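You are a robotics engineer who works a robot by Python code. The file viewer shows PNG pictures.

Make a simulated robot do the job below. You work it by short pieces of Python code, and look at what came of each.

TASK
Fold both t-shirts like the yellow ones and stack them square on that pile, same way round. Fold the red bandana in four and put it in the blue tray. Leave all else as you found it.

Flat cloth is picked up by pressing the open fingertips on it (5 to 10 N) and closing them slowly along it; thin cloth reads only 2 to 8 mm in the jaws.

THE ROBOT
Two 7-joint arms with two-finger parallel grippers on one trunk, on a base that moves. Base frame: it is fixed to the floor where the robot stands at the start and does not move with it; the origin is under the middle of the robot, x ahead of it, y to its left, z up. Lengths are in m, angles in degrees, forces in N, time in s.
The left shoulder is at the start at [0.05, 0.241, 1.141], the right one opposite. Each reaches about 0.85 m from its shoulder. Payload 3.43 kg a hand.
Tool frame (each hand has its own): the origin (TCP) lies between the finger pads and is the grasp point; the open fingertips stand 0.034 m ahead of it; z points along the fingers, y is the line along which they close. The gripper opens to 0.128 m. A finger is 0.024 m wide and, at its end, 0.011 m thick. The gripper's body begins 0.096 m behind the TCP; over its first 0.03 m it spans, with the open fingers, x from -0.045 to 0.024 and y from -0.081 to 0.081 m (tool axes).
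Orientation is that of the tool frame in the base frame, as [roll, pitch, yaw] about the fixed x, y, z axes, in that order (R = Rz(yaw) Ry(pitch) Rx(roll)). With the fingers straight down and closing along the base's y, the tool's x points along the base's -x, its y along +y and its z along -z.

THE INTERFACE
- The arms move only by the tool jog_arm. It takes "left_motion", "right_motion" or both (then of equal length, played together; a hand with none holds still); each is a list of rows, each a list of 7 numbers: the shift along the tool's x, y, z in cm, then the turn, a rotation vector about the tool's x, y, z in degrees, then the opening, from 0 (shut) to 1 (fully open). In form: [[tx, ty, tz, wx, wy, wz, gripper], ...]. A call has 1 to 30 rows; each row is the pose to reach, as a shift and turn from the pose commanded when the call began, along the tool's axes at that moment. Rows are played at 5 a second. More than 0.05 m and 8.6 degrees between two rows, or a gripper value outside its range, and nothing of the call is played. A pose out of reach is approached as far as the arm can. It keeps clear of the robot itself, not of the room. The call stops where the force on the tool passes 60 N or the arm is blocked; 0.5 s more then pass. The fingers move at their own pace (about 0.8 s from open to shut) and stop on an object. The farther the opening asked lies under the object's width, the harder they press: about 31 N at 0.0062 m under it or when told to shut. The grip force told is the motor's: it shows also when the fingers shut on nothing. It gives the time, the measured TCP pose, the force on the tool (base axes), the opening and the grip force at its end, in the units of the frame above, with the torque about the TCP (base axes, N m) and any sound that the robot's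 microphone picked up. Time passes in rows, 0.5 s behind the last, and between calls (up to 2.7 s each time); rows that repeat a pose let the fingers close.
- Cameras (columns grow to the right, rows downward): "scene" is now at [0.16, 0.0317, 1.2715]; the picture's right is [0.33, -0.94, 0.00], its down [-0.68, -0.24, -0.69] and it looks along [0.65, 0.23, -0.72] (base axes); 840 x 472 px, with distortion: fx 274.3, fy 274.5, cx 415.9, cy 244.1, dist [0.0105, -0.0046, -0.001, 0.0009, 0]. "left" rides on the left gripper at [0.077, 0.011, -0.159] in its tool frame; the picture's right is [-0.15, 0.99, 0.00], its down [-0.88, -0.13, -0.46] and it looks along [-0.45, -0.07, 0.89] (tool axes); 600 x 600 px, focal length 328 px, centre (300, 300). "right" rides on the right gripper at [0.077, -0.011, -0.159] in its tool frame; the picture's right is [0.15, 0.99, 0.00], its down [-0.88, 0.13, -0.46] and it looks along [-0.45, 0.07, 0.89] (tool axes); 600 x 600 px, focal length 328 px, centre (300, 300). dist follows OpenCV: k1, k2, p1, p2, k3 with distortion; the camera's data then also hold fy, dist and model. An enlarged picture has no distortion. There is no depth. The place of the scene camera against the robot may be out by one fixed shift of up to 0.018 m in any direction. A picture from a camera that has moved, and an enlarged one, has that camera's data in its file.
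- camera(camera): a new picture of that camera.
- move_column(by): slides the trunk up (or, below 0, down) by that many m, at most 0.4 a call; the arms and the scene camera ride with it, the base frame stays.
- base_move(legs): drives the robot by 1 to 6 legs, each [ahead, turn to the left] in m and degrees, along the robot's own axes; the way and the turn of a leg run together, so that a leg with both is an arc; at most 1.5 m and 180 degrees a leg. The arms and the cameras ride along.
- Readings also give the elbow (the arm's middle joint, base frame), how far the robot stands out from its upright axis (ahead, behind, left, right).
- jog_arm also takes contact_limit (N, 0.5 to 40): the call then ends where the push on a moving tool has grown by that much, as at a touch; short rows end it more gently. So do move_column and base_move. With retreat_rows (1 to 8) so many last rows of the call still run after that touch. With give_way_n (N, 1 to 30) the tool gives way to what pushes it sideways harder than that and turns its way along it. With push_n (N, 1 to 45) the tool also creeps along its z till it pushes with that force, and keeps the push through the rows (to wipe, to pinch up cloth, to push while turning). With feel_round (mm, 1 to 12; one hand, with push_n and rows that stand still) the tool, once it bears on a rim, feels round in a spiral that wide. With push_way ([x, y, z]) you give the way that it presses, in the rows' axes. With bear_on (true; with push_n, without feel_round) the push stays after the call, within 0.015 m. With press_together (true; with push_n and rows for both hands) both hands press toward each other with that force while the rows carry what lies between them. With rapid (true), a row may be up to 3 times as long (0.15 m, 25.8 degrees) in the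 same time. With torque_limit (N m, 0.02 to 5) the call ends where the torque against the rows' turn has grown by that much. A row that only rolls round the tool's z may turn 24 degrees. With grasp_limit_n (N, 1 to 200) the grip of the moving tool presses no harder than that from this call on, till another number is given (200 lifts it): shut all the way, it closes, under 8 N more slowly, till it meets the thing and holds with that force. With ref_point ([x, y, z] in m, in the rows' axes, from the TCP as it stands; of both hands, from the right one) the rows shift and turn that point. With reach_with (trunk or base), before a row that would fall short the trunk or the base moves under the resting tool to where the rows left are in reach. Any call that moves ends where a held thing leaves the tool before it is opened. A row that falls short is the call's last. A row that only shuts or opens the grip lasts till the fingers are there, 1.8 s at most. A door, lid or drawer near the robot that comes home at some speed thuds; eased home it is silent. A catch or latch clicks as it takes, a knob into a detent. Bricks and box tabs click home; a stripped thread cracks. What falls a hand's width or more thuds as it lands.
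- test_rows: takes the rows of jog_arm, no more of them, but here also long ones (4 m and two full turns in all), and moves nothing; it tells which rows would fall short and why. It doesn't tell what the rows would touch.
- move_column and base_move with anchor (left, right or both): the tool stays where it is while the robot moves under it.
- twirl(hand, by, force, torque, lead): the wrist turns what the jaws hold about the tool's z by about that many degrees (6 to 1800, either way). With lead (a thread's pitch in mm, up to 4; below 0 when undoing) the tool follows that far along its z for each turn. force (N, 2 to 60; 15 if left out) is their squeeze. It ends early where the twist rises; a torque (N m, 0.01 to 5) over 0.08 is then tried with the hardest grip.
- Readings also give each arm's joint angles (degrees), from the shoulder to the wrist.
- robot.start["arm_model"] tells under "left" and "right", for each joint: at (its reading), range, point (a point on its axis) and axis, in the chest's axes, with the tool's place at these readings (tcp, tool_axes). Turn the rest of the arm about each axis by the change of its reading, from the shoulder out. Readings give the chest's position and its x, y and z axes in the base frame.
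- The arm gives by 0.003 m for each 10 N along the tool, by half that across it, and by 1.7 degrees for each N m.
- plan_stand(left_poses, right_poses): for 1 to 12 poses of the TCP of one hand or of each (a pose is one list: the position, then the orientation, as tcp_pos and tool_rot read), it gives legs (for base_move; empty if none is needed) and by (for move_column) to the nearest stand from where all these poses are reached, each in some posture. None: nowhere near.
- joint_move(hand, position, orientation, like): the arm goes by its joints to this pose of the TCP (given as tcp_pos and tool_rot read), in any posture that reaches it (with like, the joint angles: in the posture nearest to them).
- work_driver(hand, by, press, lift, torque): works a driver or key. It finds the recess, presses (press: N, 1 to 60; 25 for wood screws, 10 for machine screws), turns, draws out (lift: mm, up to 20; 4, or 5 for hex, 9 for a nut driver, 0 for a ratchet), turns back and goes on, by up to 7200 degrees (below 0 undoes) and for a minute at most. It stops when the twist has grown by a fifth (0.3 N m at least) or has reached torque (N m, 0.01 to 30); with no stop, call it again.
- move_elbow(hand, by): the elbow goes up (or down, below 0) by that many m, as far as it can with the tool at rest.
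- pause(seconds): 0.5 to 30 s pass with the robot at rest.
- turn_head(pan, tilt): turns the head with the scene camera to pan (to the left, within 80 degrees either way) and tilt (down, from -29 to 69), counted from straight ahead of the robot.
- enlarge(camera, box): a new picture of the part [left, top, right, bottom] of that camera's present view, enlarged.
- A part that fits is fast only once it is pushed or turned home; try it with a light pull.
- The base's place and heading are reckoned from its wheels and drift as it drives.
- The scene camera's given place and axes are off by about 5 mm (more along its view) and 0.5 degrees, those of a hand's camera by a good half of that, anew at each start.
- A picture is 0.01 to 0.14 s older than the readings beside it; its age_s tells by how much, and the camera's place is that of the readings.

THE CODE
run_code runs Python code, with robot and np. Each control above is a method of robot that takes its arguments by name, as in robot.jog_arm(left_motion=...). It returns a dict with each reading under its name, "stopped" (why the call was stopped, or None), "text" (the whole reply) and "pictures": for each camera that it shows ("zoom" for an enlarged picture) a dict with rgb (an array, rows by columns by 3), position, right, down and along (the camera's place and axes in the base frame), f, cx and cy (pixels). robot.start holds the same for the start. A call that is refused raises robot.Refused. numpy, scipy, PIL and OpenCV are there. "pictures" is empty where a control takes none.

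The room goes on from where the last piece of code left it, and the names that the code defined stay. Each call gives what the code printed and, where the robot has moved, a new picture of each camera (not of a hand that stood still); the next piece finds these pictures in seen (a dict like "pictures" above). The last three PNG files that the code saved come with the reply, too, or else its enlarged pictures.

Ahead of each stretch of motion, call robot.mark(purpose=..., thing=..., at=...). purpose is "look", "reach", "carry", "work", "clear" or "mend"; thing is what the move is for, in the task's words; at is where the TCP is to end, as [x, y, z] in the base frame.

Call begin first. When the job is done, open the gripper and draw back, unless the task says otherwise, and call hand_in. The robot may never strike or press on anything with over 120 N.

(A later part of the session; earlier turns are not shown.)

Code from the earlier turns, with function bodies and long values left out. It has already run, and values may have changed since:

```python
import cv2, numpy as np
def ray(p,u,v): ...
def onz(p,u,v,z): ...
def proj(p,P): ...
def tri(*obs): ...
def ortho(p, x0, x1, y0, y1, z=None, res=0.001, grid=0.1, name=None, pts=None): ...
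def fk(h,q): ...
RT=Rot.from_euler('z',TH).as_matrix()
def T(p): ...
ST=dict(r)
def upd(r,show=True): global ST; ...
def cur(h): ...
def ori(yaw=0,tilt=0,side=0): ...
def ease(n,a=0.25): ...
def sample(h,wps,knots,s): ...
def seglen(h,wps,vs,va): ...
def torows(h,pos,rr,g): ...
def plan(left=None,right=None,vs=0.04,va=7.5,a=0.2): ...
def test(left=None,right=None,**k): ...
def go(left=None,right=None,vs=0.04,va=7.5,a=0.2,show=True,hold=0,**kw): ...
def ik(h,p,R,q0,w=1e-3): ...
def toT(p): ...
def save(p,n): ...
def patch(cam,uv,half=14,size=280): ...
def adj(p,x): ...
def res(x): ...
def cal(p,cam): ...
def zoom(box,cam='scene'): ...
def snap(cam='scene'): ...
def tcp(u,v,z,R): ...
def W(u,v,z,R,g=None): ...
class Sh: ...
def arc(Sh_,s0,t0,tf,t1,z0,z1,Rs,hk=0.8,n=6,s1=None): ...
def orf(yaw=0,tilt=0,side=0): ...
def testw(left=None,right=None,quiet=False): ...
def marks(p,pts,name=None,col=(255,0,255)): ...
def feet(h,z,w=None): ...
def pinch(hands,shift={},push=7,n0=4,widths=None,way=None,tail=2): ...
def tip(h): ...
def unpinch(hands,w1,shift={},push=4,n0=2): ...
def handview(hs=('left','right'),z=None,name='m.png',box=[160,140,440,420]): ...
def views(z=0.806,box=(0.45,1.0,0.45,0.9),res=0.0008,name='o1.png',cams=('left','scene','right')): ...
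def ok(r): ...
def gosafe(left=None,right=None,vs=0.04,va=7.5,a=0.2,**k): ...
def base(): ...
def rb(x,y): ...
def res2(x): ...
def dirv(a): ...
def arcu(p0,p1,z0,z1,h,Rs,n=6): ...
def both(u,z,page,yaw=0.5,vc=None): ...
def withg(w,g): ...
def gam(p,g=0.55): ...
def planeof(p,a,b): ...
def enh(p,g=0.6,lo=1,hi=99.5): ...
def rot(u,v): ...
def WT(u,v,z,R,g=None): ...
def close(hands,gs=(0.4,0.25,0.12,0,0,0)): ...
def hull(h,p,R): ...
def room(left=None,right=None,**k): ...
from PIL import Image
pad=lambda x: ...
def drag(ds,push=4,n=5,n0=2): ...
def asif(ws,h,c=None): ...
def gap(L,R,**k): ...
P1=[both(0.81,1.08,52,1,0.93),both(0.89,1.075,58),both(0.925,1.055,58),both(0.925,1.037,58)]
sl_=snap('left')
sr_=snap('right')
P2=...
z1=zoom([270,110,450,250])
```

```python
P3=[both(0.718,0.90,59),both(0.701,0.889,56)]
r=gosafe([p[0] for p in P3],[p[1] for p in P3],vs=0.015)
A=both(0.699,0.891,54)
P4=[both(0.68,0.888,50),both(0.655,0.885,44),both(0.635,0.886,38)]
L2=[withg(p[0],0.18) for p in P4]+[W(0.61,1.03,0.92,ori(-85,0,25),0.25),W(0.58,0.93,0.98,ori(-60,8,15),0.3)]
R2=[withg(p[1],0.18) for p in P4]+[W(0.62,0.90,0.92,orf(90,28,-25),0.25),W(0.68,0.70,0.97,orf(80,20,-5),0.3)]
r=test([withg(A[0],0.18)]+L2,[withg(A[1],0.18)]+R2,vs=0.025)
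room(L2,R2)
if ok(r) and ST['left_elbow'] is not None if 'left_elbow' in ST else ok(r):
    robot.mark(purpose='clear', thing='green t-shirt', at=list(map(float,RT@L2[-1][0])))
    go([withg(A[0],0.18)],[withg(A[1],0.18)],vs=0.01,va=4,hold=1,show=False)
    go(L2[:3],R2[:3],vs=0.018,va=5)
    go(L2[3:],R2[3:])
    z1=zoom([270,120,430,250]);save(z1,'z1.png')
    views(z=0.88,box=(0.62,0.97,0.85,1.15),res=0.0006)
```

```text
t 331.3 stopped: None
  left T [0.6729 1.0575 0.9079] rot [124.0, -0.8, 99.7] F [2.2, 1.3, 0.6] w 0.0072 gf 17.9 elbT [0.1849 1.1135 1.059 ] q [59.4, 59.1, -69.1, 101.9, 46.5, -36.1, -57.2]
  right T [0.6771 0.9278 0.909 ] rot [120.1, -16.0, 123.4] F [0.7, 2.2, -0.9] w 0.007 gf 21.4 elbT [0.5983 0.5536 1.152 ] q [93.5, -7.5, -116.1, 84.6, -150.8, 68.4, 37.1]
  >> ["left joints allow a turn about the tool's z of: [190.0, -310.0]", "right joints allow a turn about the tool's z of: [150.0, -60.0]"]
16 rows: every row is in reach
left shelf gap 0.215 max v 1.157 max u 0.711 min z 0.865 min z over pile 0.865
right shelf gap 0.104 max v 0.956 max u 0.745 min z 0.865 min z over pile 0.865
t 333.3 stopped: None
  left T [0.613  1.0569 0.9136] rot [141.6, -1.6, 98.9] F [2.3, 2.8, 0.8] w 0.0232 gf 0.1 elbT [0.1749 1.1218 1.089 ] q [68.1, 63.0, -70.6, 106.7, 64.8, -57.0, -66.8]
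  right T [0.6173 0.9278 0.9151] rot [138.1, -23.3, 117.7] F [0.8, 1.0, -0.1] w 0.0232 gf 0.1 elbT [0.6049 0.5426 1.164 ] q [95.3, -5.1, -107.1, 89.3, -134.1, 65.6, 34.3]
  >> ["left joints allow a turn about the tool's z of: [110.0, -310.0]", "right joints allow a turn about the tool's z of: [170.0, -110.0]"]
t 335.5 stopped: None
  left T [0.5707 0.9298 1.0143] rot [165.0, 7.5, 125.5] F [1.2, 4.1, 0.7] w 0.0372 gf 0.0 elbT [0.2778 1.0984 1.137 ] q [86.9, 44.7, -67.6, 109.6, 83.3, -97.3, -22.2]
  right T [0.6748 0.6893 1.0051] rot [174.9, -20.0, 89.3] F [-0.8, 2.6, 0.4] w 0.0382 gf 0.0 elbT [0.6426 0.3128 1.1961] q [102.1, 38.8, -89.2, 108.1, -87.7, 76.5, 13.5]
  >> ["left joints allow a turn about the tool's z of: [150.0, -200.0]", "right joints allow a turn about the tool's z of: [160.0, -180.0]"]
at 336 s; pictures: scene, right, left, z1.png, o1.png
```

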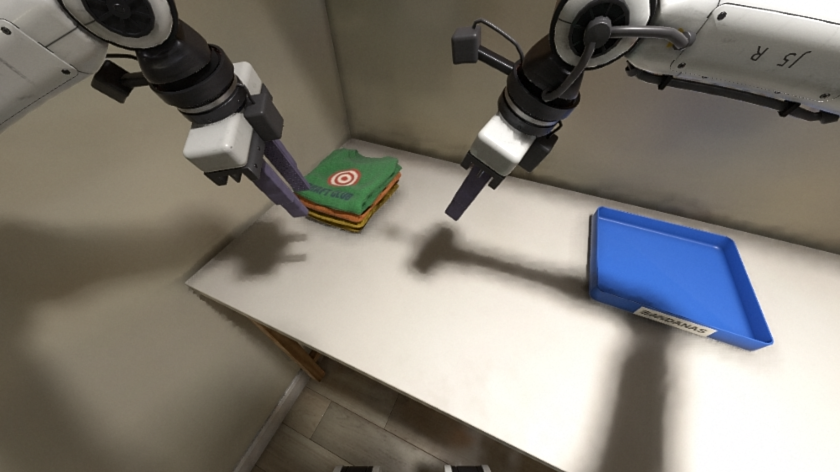

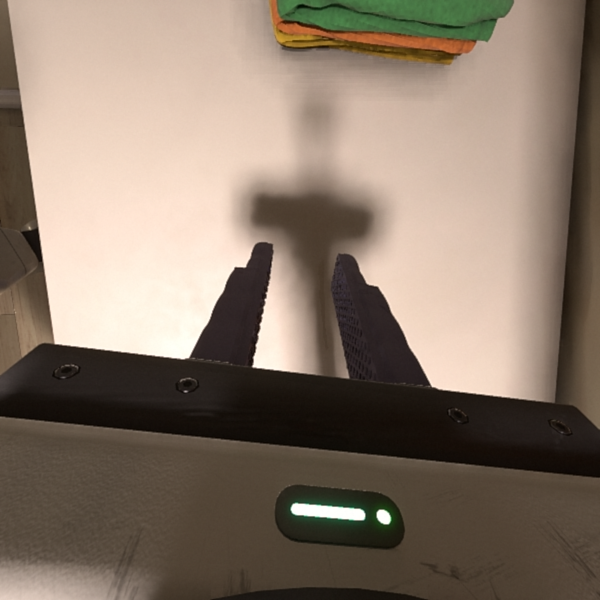

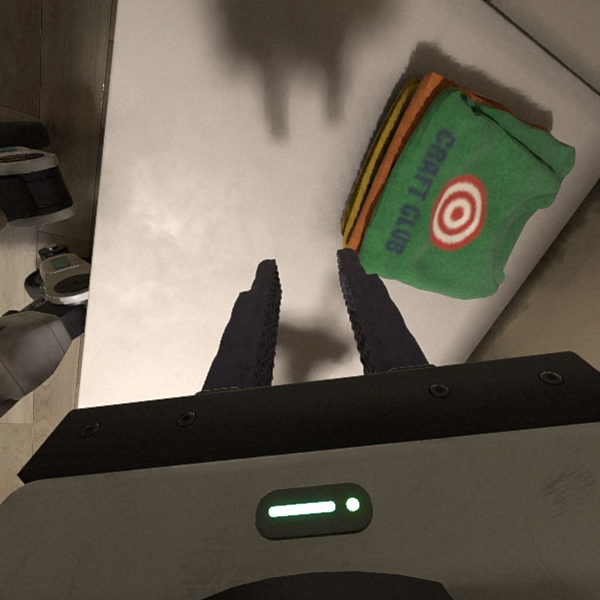

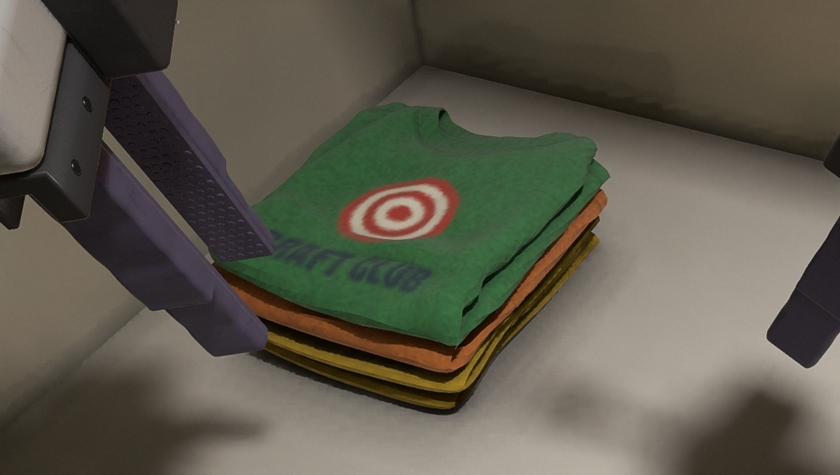

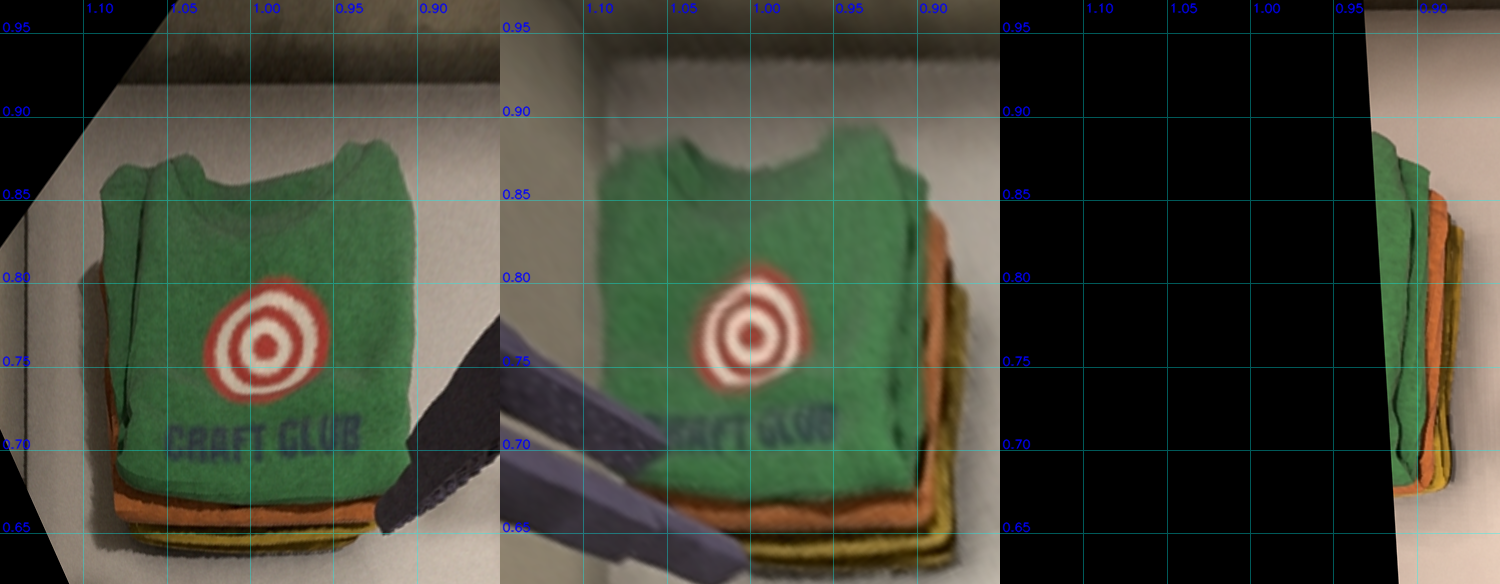

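```python
robot.mark(purpose='look', thing='red bandana', at=list(map(float,RT@cur('right')[0])))
upd(robot.turn_head(pan=-70,tilt=42),False)
sc=snap();print(proj(sc,np.array([[0.46,0.05,0.8],[0.72,0.05,0.8],[0.72,-0.3,0.8],[0.46,-0.3,0.8]]))[0])
Image.fromarray(sc['rgb']).resize((1680,944),Image.LANCZOS).save('scene.png')
```

```text
[[513.1988 272.0473]
 [430.7044 225.8733]
 [495.5933 181.8993]
 [570.0927 210.654 ]]
at 337 s; pictures: scene, scene.png
```

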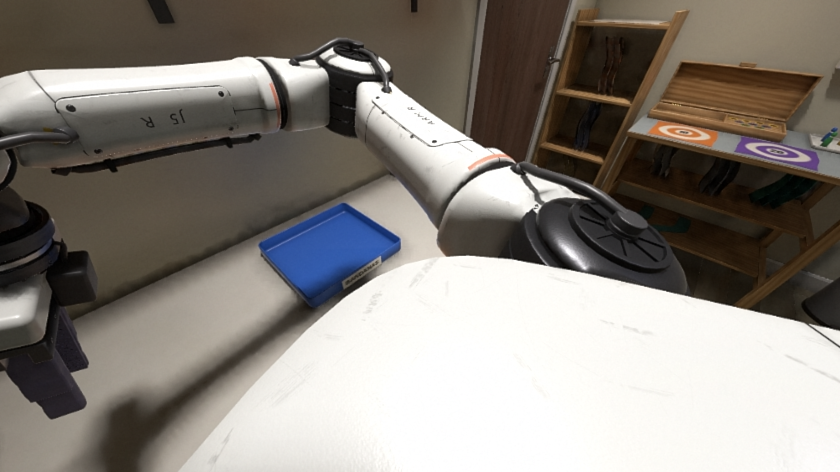

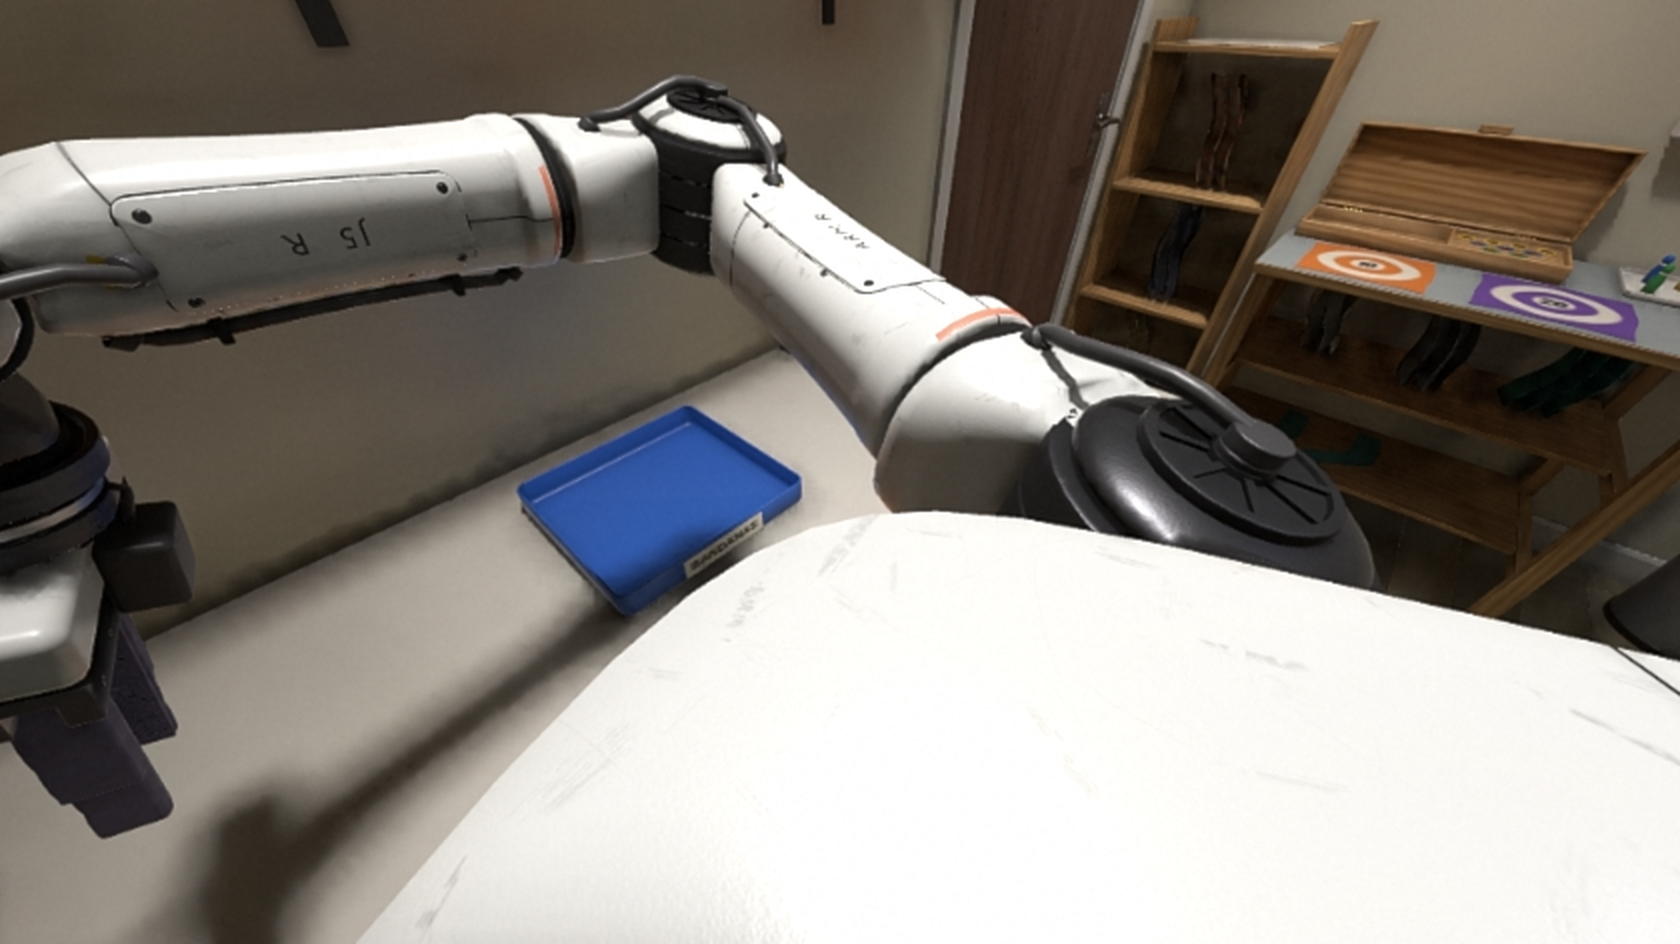

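```python
print({k:v for k,v in ST.items() if 'stand' in k or 'ahead' in k or 'head' in k})
for h,d in [(-40,0),(-50,0),(-50,0.05),(-58,0),(-58,0.06),(-58,0.12)]:
    c=base()[0]+d*dirv(h)
    Lq=[W(0.675,0.03,0.88,ori(-60,32)),W(0.675,0.03,0.80,ori(-60,32))]
    Rq=[W(0.485,0.005,0.88,orf(-20,15)),W(0.485,0.005,0.80,orf(-20,15))]
    print(h,d,c.round(3),end=': ');r=testw(asif(Lq,h,c),asif(Rq,h,c),quiet=True);print(r['text'][:330].replace('\n',' | '))
```

```text
{'robot x, y, heading': [0.1271, 0.5982, 31.5], 'stands out': [0.52, 0.28, 0.52, 0.48], 'head pan, tilt': [-70.0, 42.1]}
-40 0 [0.203 0.577]: left hand would fall short: row 1, 2 (row 1: the arm would meet the robot's body; short by 0.013 m and 2.0 degrees; no clear posture reaches the last pose from here; it does with the base 0.1 m ahead and 0.0 to the left and the trunk moved by -0.3; it does with the tool turned by [6.0, -29.0, 0.0] degrees about the base axes; wi
-50 0 [0.203 0.577]: every row is in reach
-50 0.05 [0.235 0.539]: every row is in reach
-58 0 [0.203 0.577]: every row is in reach
-58 0.06 [0.235 0.526]: every row is in reach
-58 0.12 [0.267 0.475]: every row is in reach
at 337 s; pictures: scene
```

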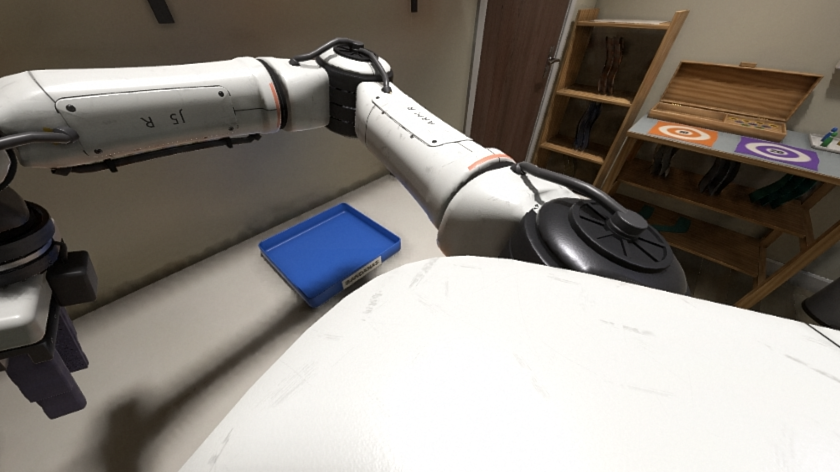

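```python
robot.mark(purpose='reach', thing='red bandana', at=list(map(float,RT@np.array([0.643,0.32,1.01]))))
upd(robot.turn_head(pan=0,tilt=42),False)
upd(robot.base_move(legs=[[0,-74]]));print(base())
sc=snap();uv=proj(sc,np.array([[0.44,0.08,0.8],[0.76,0.08,0.8],[0.76,-0.3,0.8],[0.44,-0.3,0.8]]))[0];print(uv)
box=[int(uv[:,0].min())-5,int(uv[:,1].min())-10,int(uv[:,0].max())+5,int(uv[:,1].max())+10]
z1=zoom(box);save(z1,'z1.png')
ortho(z1,0.40,0.80,-0.32,0.12,z=0.802,res=0.0005,grid=0.05,name='o1.png');
```

```text
t 343.1 stopped: None
  left T [0.6334 0.3033 1.0146] rot [165.1, 7.4, 49.6] F [2.8, -0.4, -0.2] w 0.0372 gf 0.1 elbT [0.7259 0.6277 1.137 ] q [86.9, 44.6, -67.5, 109.5, 83.4, -97.5, -22.2]
  right T [0.4258 0.1435 1.0054] rot [174.8, -20.0, 13.5] F [1.1, 0.6, -0.8] w 0.0382 gf 0.0 elbT [0.0541 0.0827 1.196 ] q [102.1, 38.8, -89.2, 108.2, -87.8, 76.6, 13.6]
(array([0.2024, 0.5792]), -51.699999999999996)
[[463.6494 294.8029]
 [361.2764 237.4279]
 [439.1558 182.5286]
 [527.6084 214.5785]]
at 343 s; pictures: scene, right, left, z1.png, o1.png
```

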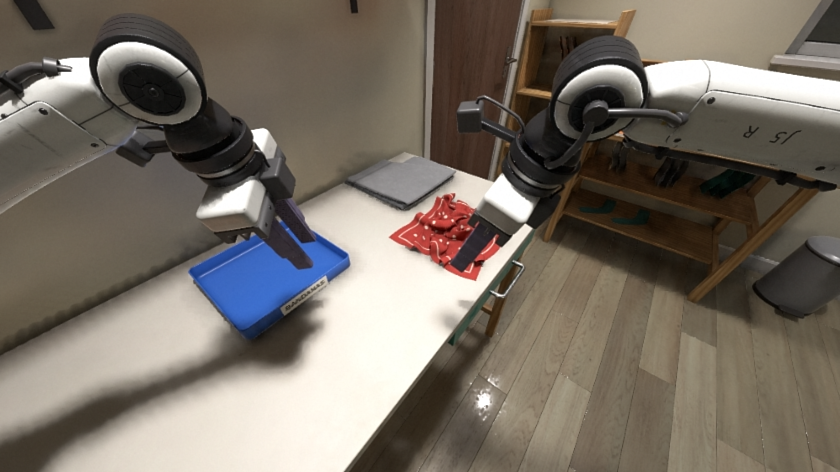

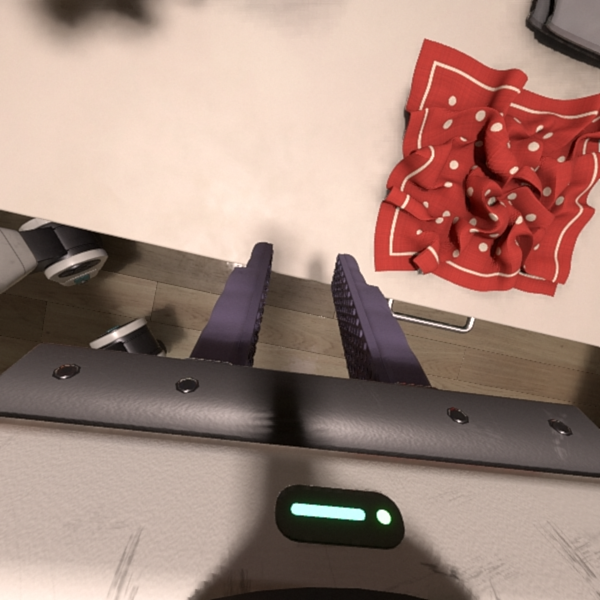

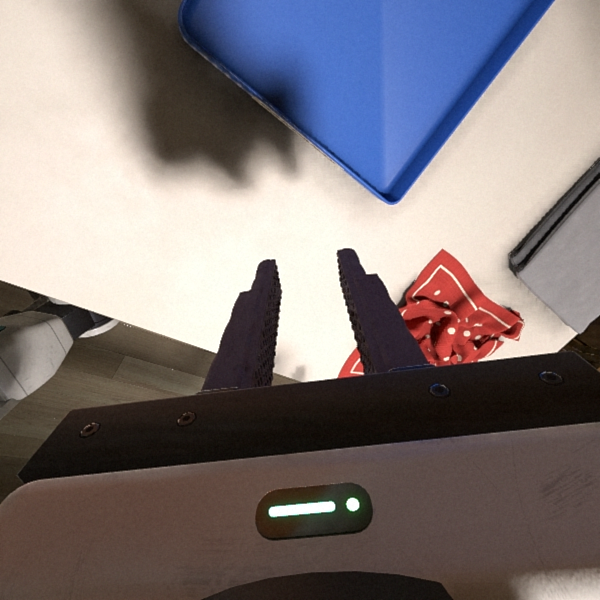

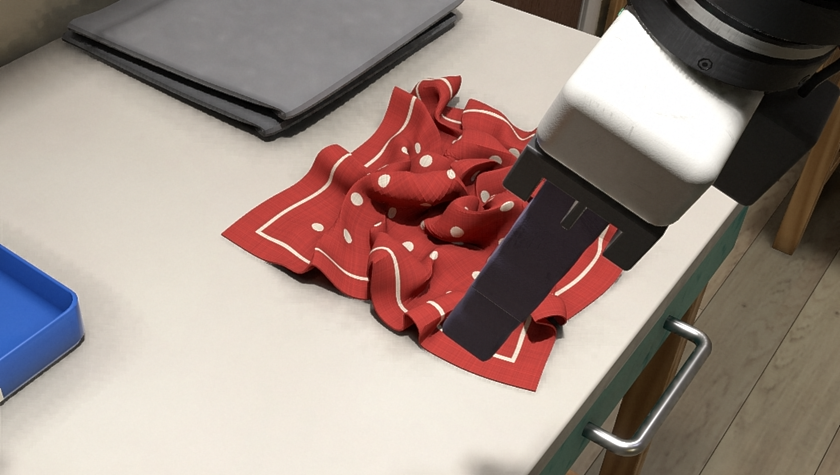

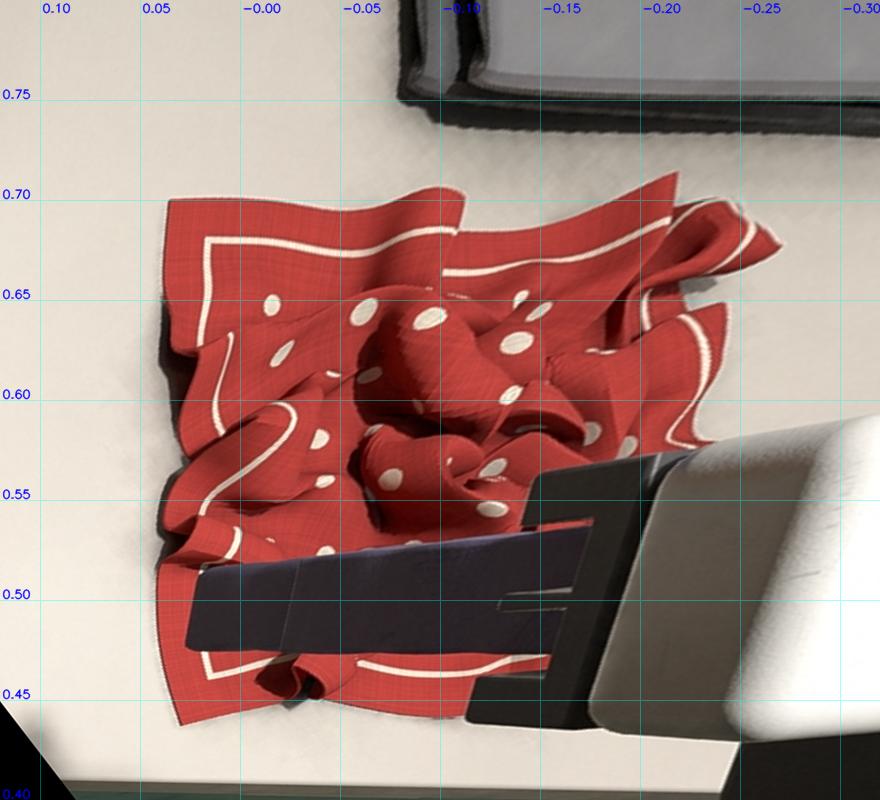

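```python
sr_=snap('right');sl_=snap('left')
c1,e1=tri((z1,221,235),(sr_,425,39),(sl_,443,249));c2,e2=tri((z1,535,391),(sr_,375,271));print(c1,e1,c2,e2)
print(onz(sr_,425,39,0.799),onz(sr_,375,271,0.799))
c1=onz(sr_,425,39,0.799)[:2];c2=onz(sr_,375,271,0.799)[:2]
w0=0.030;gB=w0/0.128
dL=dirv(-135);dR=dirv(-42)
RL0=ori(-45,30);RR0=orf(48,5)
pl=c1+(0.016+w0/2)*dL+0.009*dirv(-45);pr=c2+(0.016+w0/2)*dR+0.006*dirv(48)
L=[W(0.67,0.10,0.89,ori(-70,24),gB),W(*pl,0.85,RL0,gB),W(*pl,0.822,RL0,gB)]
R=[W(0.45,0.06,0.89,orf(30,10),gB),W(*pr,0.85,RR0,gB),W(*pr,0.822,RR0,gB)]
print(pl,pr,gap(L,R));test(L+[W(*pl,0.798,RL0)],R+[W(*pr,0.798,RR0)])
```

```text
[0.7092 0.033  0.7972] [0.005401393066807202, 0.004894096060680261, 0.0006771752201499453] [0.446  0.0215 0.7885] [0.005750761809745404, 0.005750761809745536]
[0.7134 0.0349 0.799 ] [0.4506 0.0286 0.799 ]
[0.6978 0.0066] [0.4777 0.0123] [0.154 0.151 0.148 0.128 0.109 0.092 0.08  0.076 0.074 0.059 0.046 0.029 0.022 0.025 0.025]
16 rows: left hand would fall short: row 14, 15, 16 (row 14: the arm would meet the robot's body; short by 0.015 m and 2.0 degrees; the last pose is in reach with the trunk moved by -0.1 m; with reach_with the robot looks for a place from which the rows are in reach)
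at 343 s; pictures: scene
```

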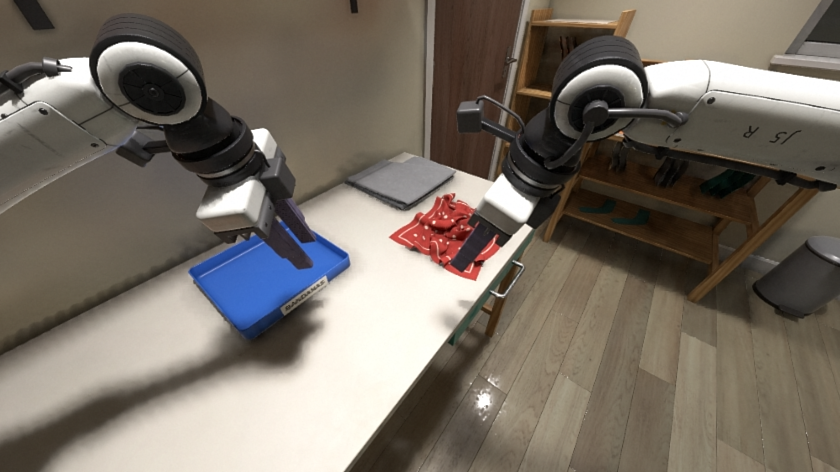

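```python
for yl,tl in [(-52,32),(-56,33),(-60,33),(-50,36)]:
    RL0=ori(yl,tl);dL=dirv(yl-90)
    cin=c1+0.018*dirv(-135)            # where the outer finger touches
    pl=cin+(w0/2-0.002)*dL+0.010*dirv(yl)
    RR0=orf(48,0)
    L=[W(0.67,0.10,0.89,ori(-70,24),gB),W(*pl,0.85,RL0,gB),W(*pl,0.822,RL0,gB)]
    R=[W(0.45,0.06,0.89,orf(30,8),gB),W(*pr,0.85,RR0,gB),W(*pr,0.822,RR0,gB)]
    print(yl,tl,gap(L,R).min(),end=' ');test(L+[W(*pl,0.796,RL0),W(*(pl+0.013*dL),0.796,RL0)],R+[W(*pr,0.796,RR0),W(*(pr+0.013*dR),0.796,RR0)])
```

```text
-52 32 0.022 17 rows: every row is in reach
-56 33 0.021 16 rows: every row is in reach
-60 33 0.025 16 rows: every row is in reach
-50 36 0.017 16 rows: every row is in reach
at 343 s; pictures: scene
```

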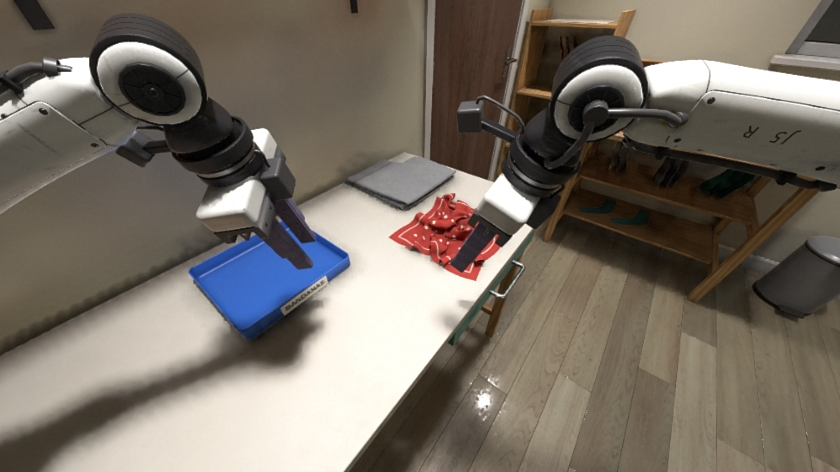

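```python
yl,tl=-54,32
RL0=ori(yl,tl);dL=dirv(yl-90);cin=c1+0.018*dirv(-135);pl=cin+(w0/2-0.002)*dL+0.010*dirv(yl)
RR0=orf(48,16);pr=c2+0.018*dirv(-45)+(w0/2-0.002)*dR+0.010*dirv(48)
L=[W(0.67,0.10,0.89,ori(-70,24),gB),W(*pl,0.85,RL0,gB),W(*pl,0.818,RL0,gB)]
R=[W(0.45,0.05,0.89,orf(30,16),gB),W(*pr,0.85,RR0,gB),W(*pr,0.818,RR0,gB)]
print(gap(L,R).min());r=test(L+[W(*pl,0.796,RL0),W(*(pl+0.013*dL),0.796,RL0)],R+[W(*pr,0.796,RR0),W(*(pr+0.013*dR),0.796,RR0)])
if ok(r):
    robot.mark(purpose='reach', thing='red bandana', at=list(map(float,RT@L[-1][0])))
    gosafe(L,R)
    zl,zr=handview(z=0.799)
```

```text
0.047
17 rows: every row is in reach
t 346.7 stopped: None
  left T [0.6852 0.0212 0.8529] rot [179.9, 31.9, 133.3] F [0.7, 1.3, 2.1] w 0.0312 gf 0.0 elbT [0.5656 0.4186 1.078 ] q [76.8, -5.9, -73.1, 28.2, 49.6, -59.9, 36.0]
  right T [0.4735 0.0075 0.8538] rot [-180.0, -16.0, 55.4] F [1.0, 0.2, 0.1] w 0.0312 gf 0.1 elbT [0.1702 0.107  1.108 ] q [83.5, 17.0, -88.7, 42.9, -78.2, 80.8, -75.8]
  >> ["left joints allow a turn about the tool's z of: [210.0, -140.0]", "right joints allow a turn about the tool's z of: [250.0, -90.0]"]
at 347 s; pictures: scene, right, left, m.png
```

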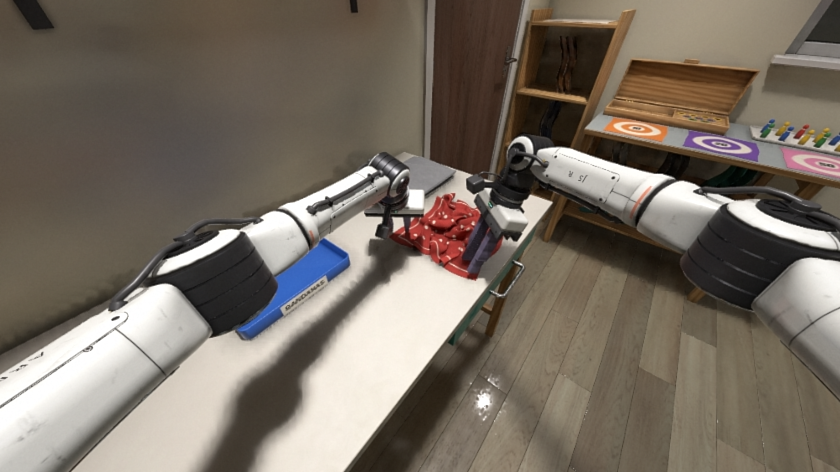

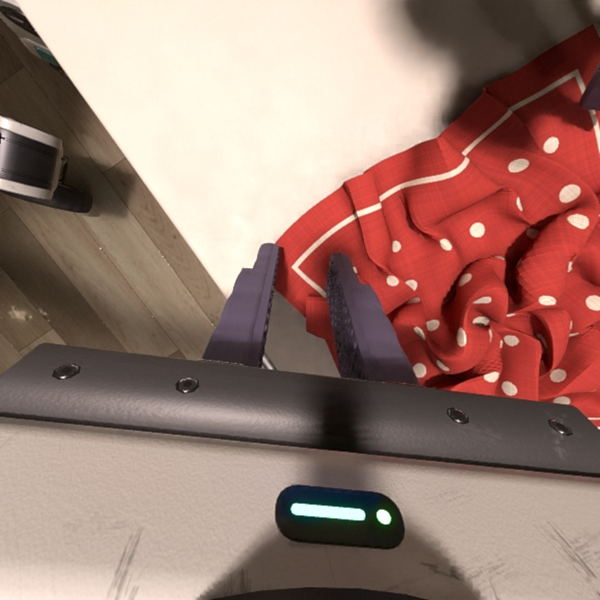

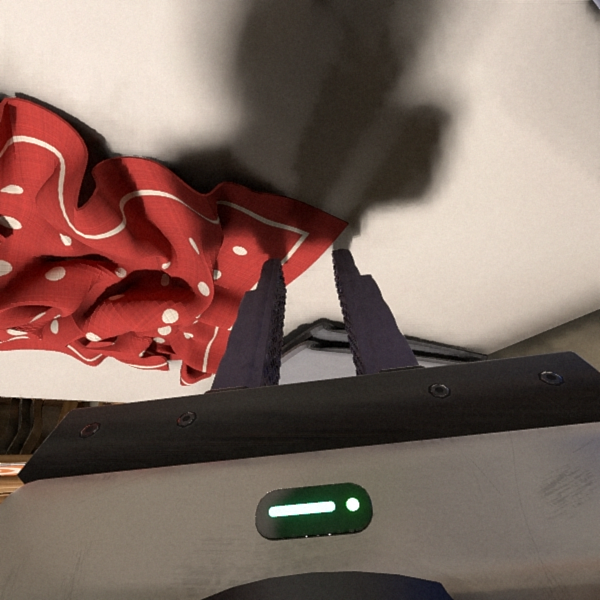

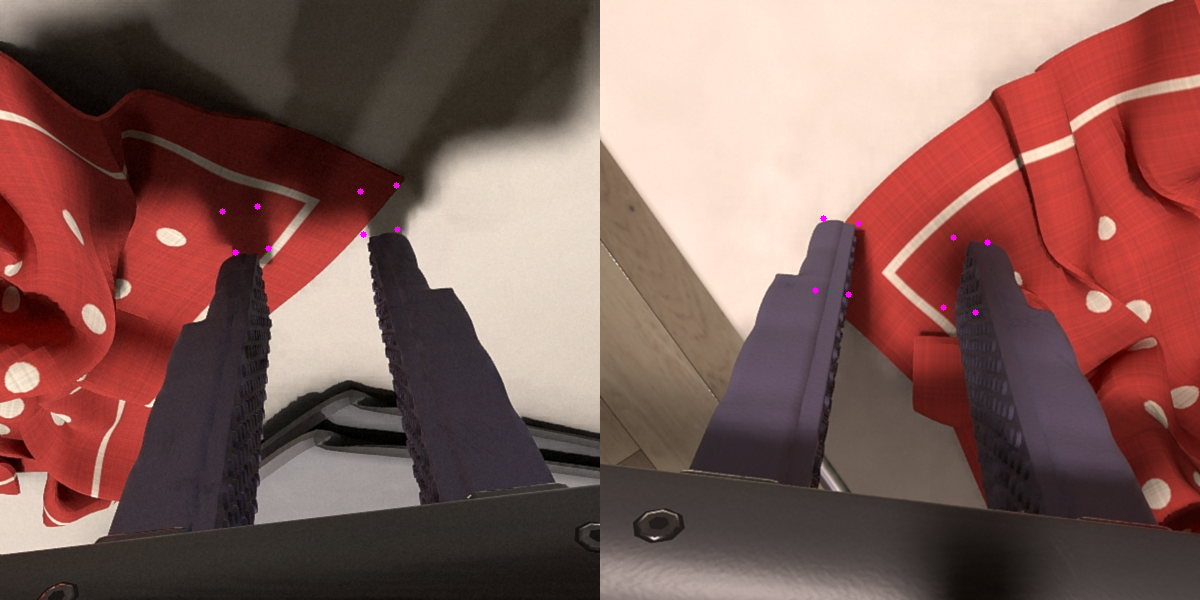

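```python
pr=pr+0.004*dirv(48)+0.003*dR;pl=pl+0.001*dL
gosafe([W(*pl,0.8025,RL0)],[W(*pr,0.8025,RR0)],vs=0.012,show=False)
pinch(['left','right'],{'left':dL,'right':dR},push=7,tail=3,widths=[0.026,0.022,0.018,0.014,0.0])
zl,zr=handview(z=0.799,box=[200,160,400,360])
print(tip('left'),tip('right'))
```

```text
t 350.1 stopped: None
  left T [0.6774 0.0116 0.8368] rot [-179.8, 32.4, 133.4] F [2.2, 2.4, 6.9] w 0.0029 gf 5.0 elbT [0.528  0.4003 1.081 ] q [77.0, -13.6, -71.5, 13.7, 50.3, -53.8, 30.7]
  right T [0.4892 0.0036 0.8373] rot [179.9, -16.0, 55.3] F [-0.8, 0.7, 7.4] w 0.0 gf 23.9 elbT [0.2019 0.126  1.099 ] q [82.0, 10.2, -88.5, 30.7, -78.1, 80.6, -81.4]
  >> ['left_mean force: [2.26, 2.63, 7.7]', 'right_mean force: [-0.74, 0.32, 8.13]', "left joints allow a turn about the tool's z of: [200.0, -20.0]", "right joints allow a turn about the tool's z of: [250.0, -90.0]"]
[ 0.6881 -0.0032  0.8017] [0.4956 0.0105 0.8013]
at 350 s; pictures: scene, right, left, m.png
```

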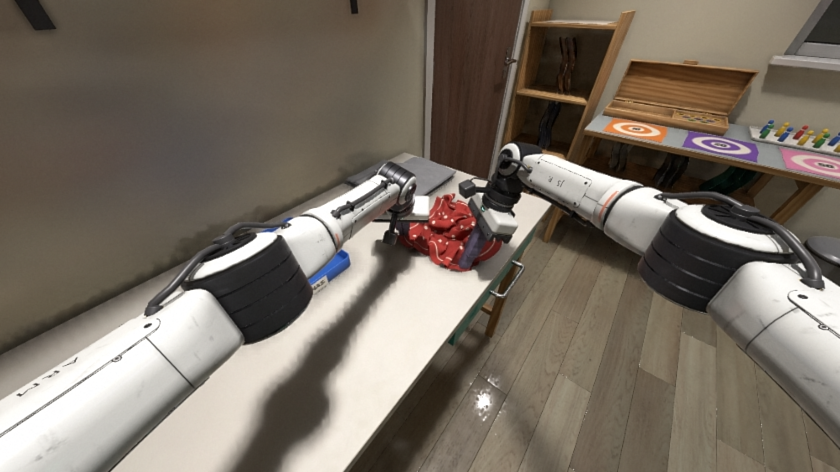

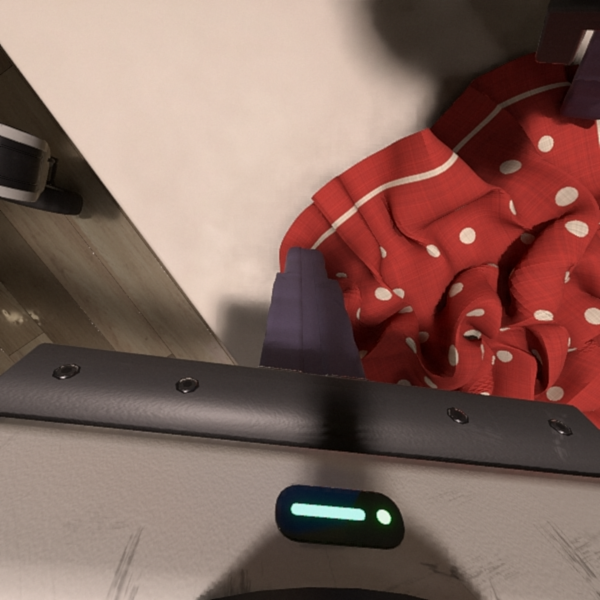

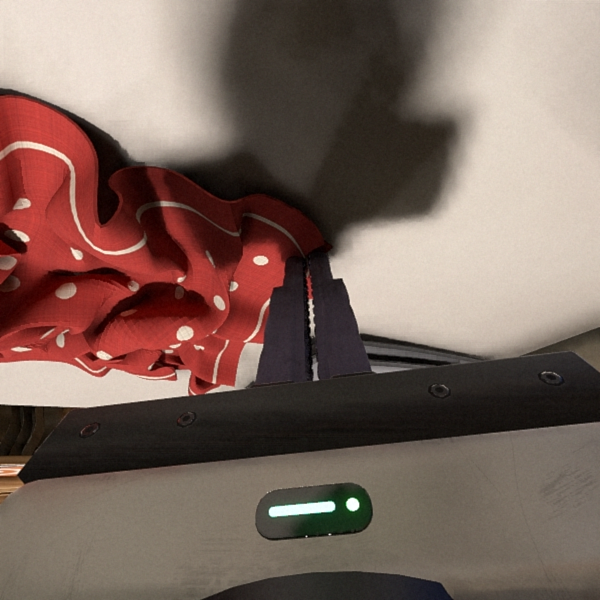

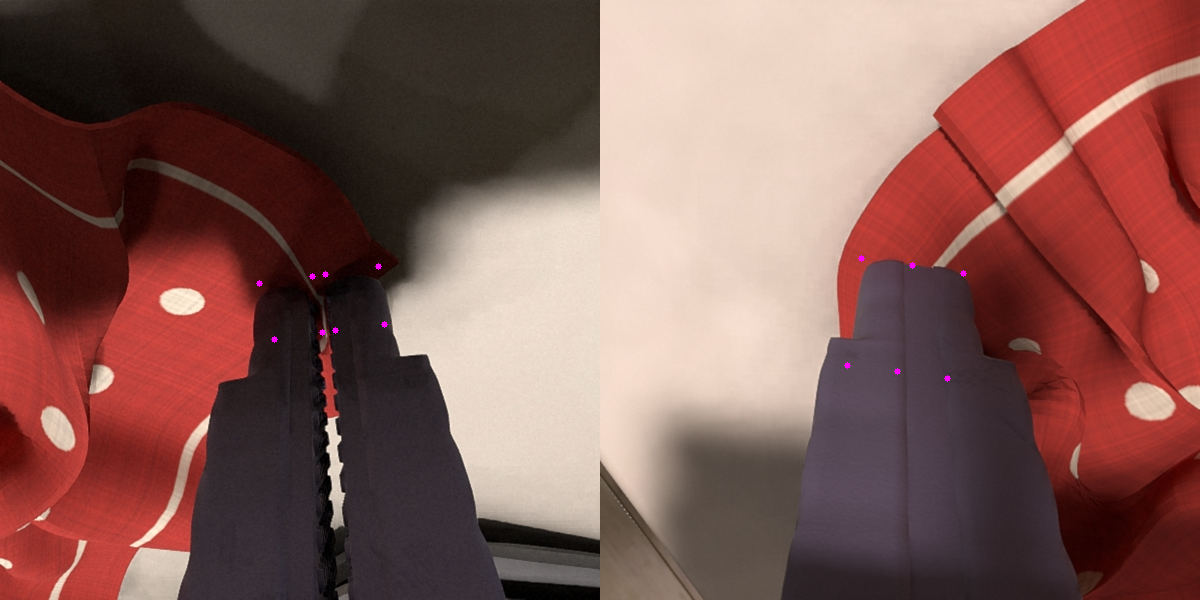

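```python
pL=tip('left');pR=tip('right')
robot.mark(purpose='carry', thing='red bandana', at=list(map(float,RT@np.array([0.70,0.02,0.86]))))
gosafe([W(pL[0]+0.006,pL[1]+0.012,0.825,RL0)],[W(pR[0]-0.008,pR[1]+0.008,0.825,RR0)],vs=0.012)
zl,zr=handview(z=0.799,box=[180,140,420,380])
zs=zoom([420,225,520,295]);save(zs,'z1.png')
```

```text
t 351.8 stopped: None
  left T [0.6818 0.0214 0.8555] rot [179.7, 31.6, 133.2] F [1.0, 0.9, 1.0] w 0.0027 gf 4.3 elbT [0.5645 0.4178 1.078 ] q [76.8, -6.1, -72.2, 28.6, 48.8, -61.0, 36.1]
  right T [0.4806 0.0109 0.8555] rot [-180.0, -16.0, 55.2] F [-0.5, -0.5, -1.7] w 0.0 gf 24.2 elbT [0.1767 0.1102 1.109 ] q [83.6, 15.7, -88.6, 41.8, -78.4, 80.9, -75.4]
  >> ["left joints allow a turn about the tool's z of: [210.0, -140.0]", "right joints allow a turn about the tool's z of: [250.0, -90.0]"]
at 352 s; pictures: scene, right, left, m.png, z1.png
```

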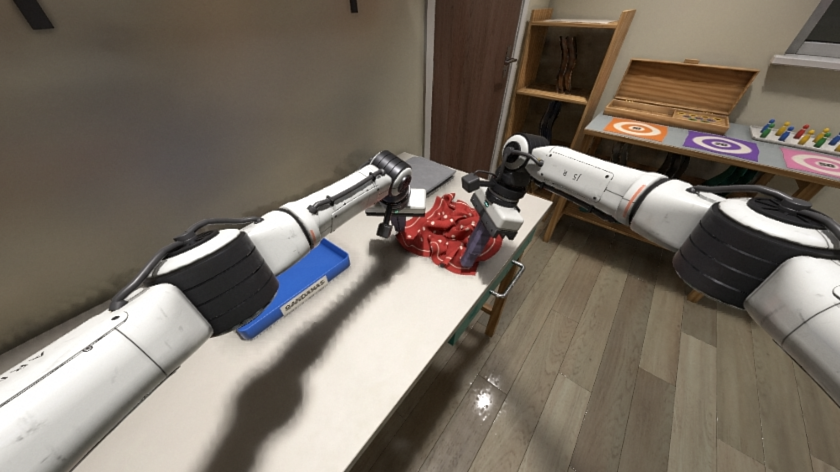

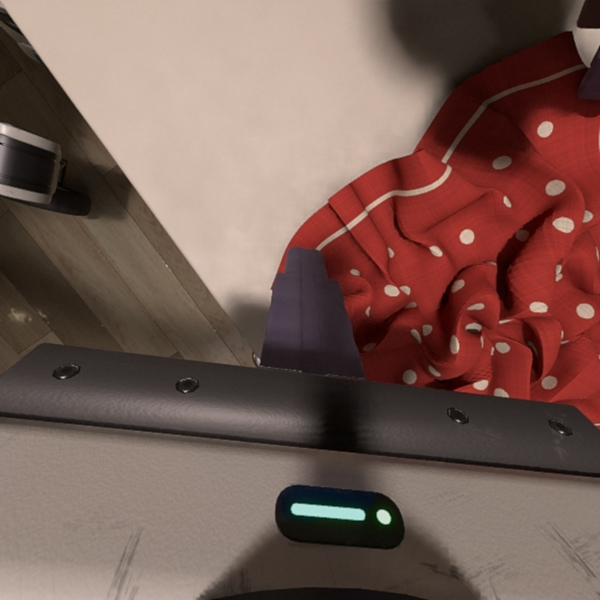

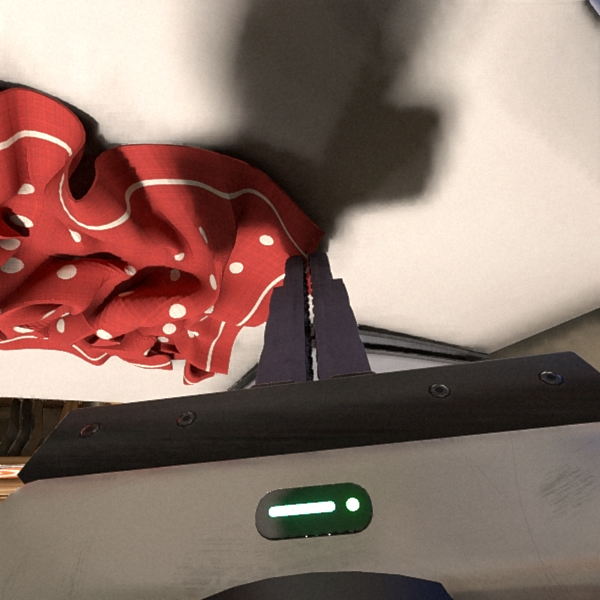

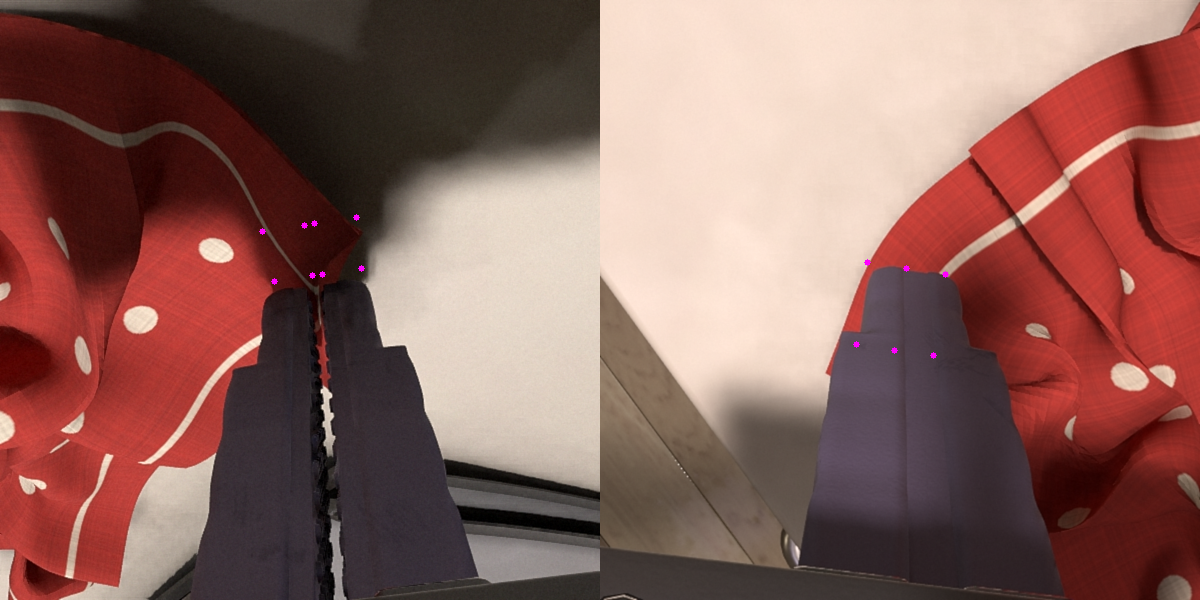

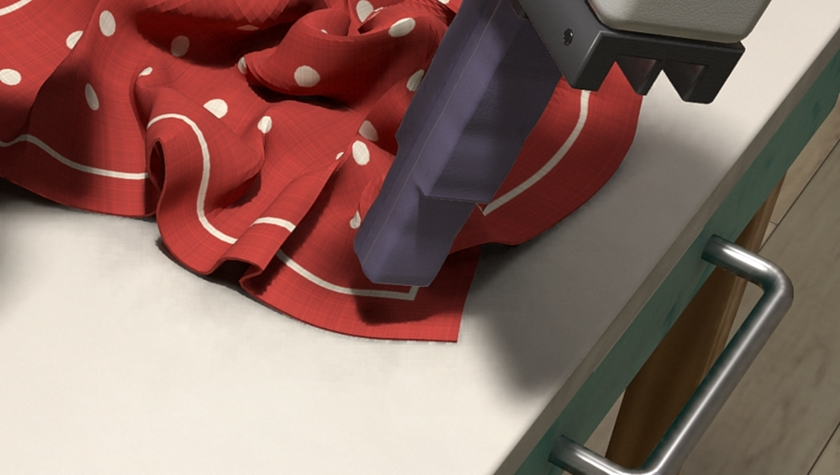

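```python
q=[onz(zs,*p,0.799)[:2] for p in [(458,341),(340,334),(479,247),(415,298)]];print(np.round(q,4))
sr_=snap('right')
a1=(q[1]-q[0])/np.linalg.norm(q[1]-q[0]);a2=(q[2]-q[0])/np.linalg.norm(q[2]-q[0]);dg=(a1+a2)/np.linalg.norm(a1+a2);ang=np.degrees(np.arctan2(dg[1],dg[0]));print(ang)
print(onz(z1,535,391,0.799),c2)
```

```text
[[ 0.4466  0.0126]
 [ 0.4808  0.0347]
 [ 0.4625 -0.033 ]
 [ 0.4685  0.0037]]
-18.909658728519396
[0.4382 0.027  0.799 ] [0.4506 0.0286]
at 352 s; pictures: none, as the robot has not moved
```

```python
c2=q[0]+[0.012,0.002];dR=dirv(-22);w0=0.034;gB=w0/0.128
RR0=orf(68,5);pr=c2+(0.017+w0/2)*dR+0.004*dirv(68)
L=[W(0.71,0.025,0.835,ori(-62,34)),W(0.73,0.04,0.84,ori(-68,34))]
R=[W(*pr,0.826,orf(60,9),gB),W(*pr,0.812,RR0,gB)]
print(gap(L,R));r=test(L+[L[-1]],R+[W(*pr,0.798,RR0)])
if ok(r):
    robot.mark(purpose='mend', thing='red bandana', at=list(map(float,RT@R[-1][0])))
    gosafe(L,R,vs=0.02)
    zr=zoom([200,160,400,360],'right');Image.fromarray(marks(zr,feet('right',0.799))).save('m.png')
```

```text
[0.044 0.046 0.06  0.073]
4 rows: every row is in reach
t 353.0 stopped: None
  left T [0.7232 0.0583 0.8745] rot [-179.8, 34.3, 119.6] F [1.3, -0.8, 0.7] w 0.0027 gf 4.1 elbT [0.6402 0.4805 1.062 ] q [73.7, 12.0, -69.0, 50.7, 54.5, -60.6, 22.1]
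  right T [0.4905 0.0027 0.8468] rot [180.0, -4.9, 75.6] F [-1.6, -0.6, -0.2] w 0.034 gf 0.2 elbT [0.2293 0.1427 1.114 ] q [85.0, 4.1, -93.4, 27.7, -84.1, 84.4, -97.0]
  >> ["left joints allow a turn about the tool's z of: [200.0, -180.0]", "right joints allow a turn about the tool's z of: [270.0, -70.0]"]
at 353 s; pictures: scene, right, left, m.png
```

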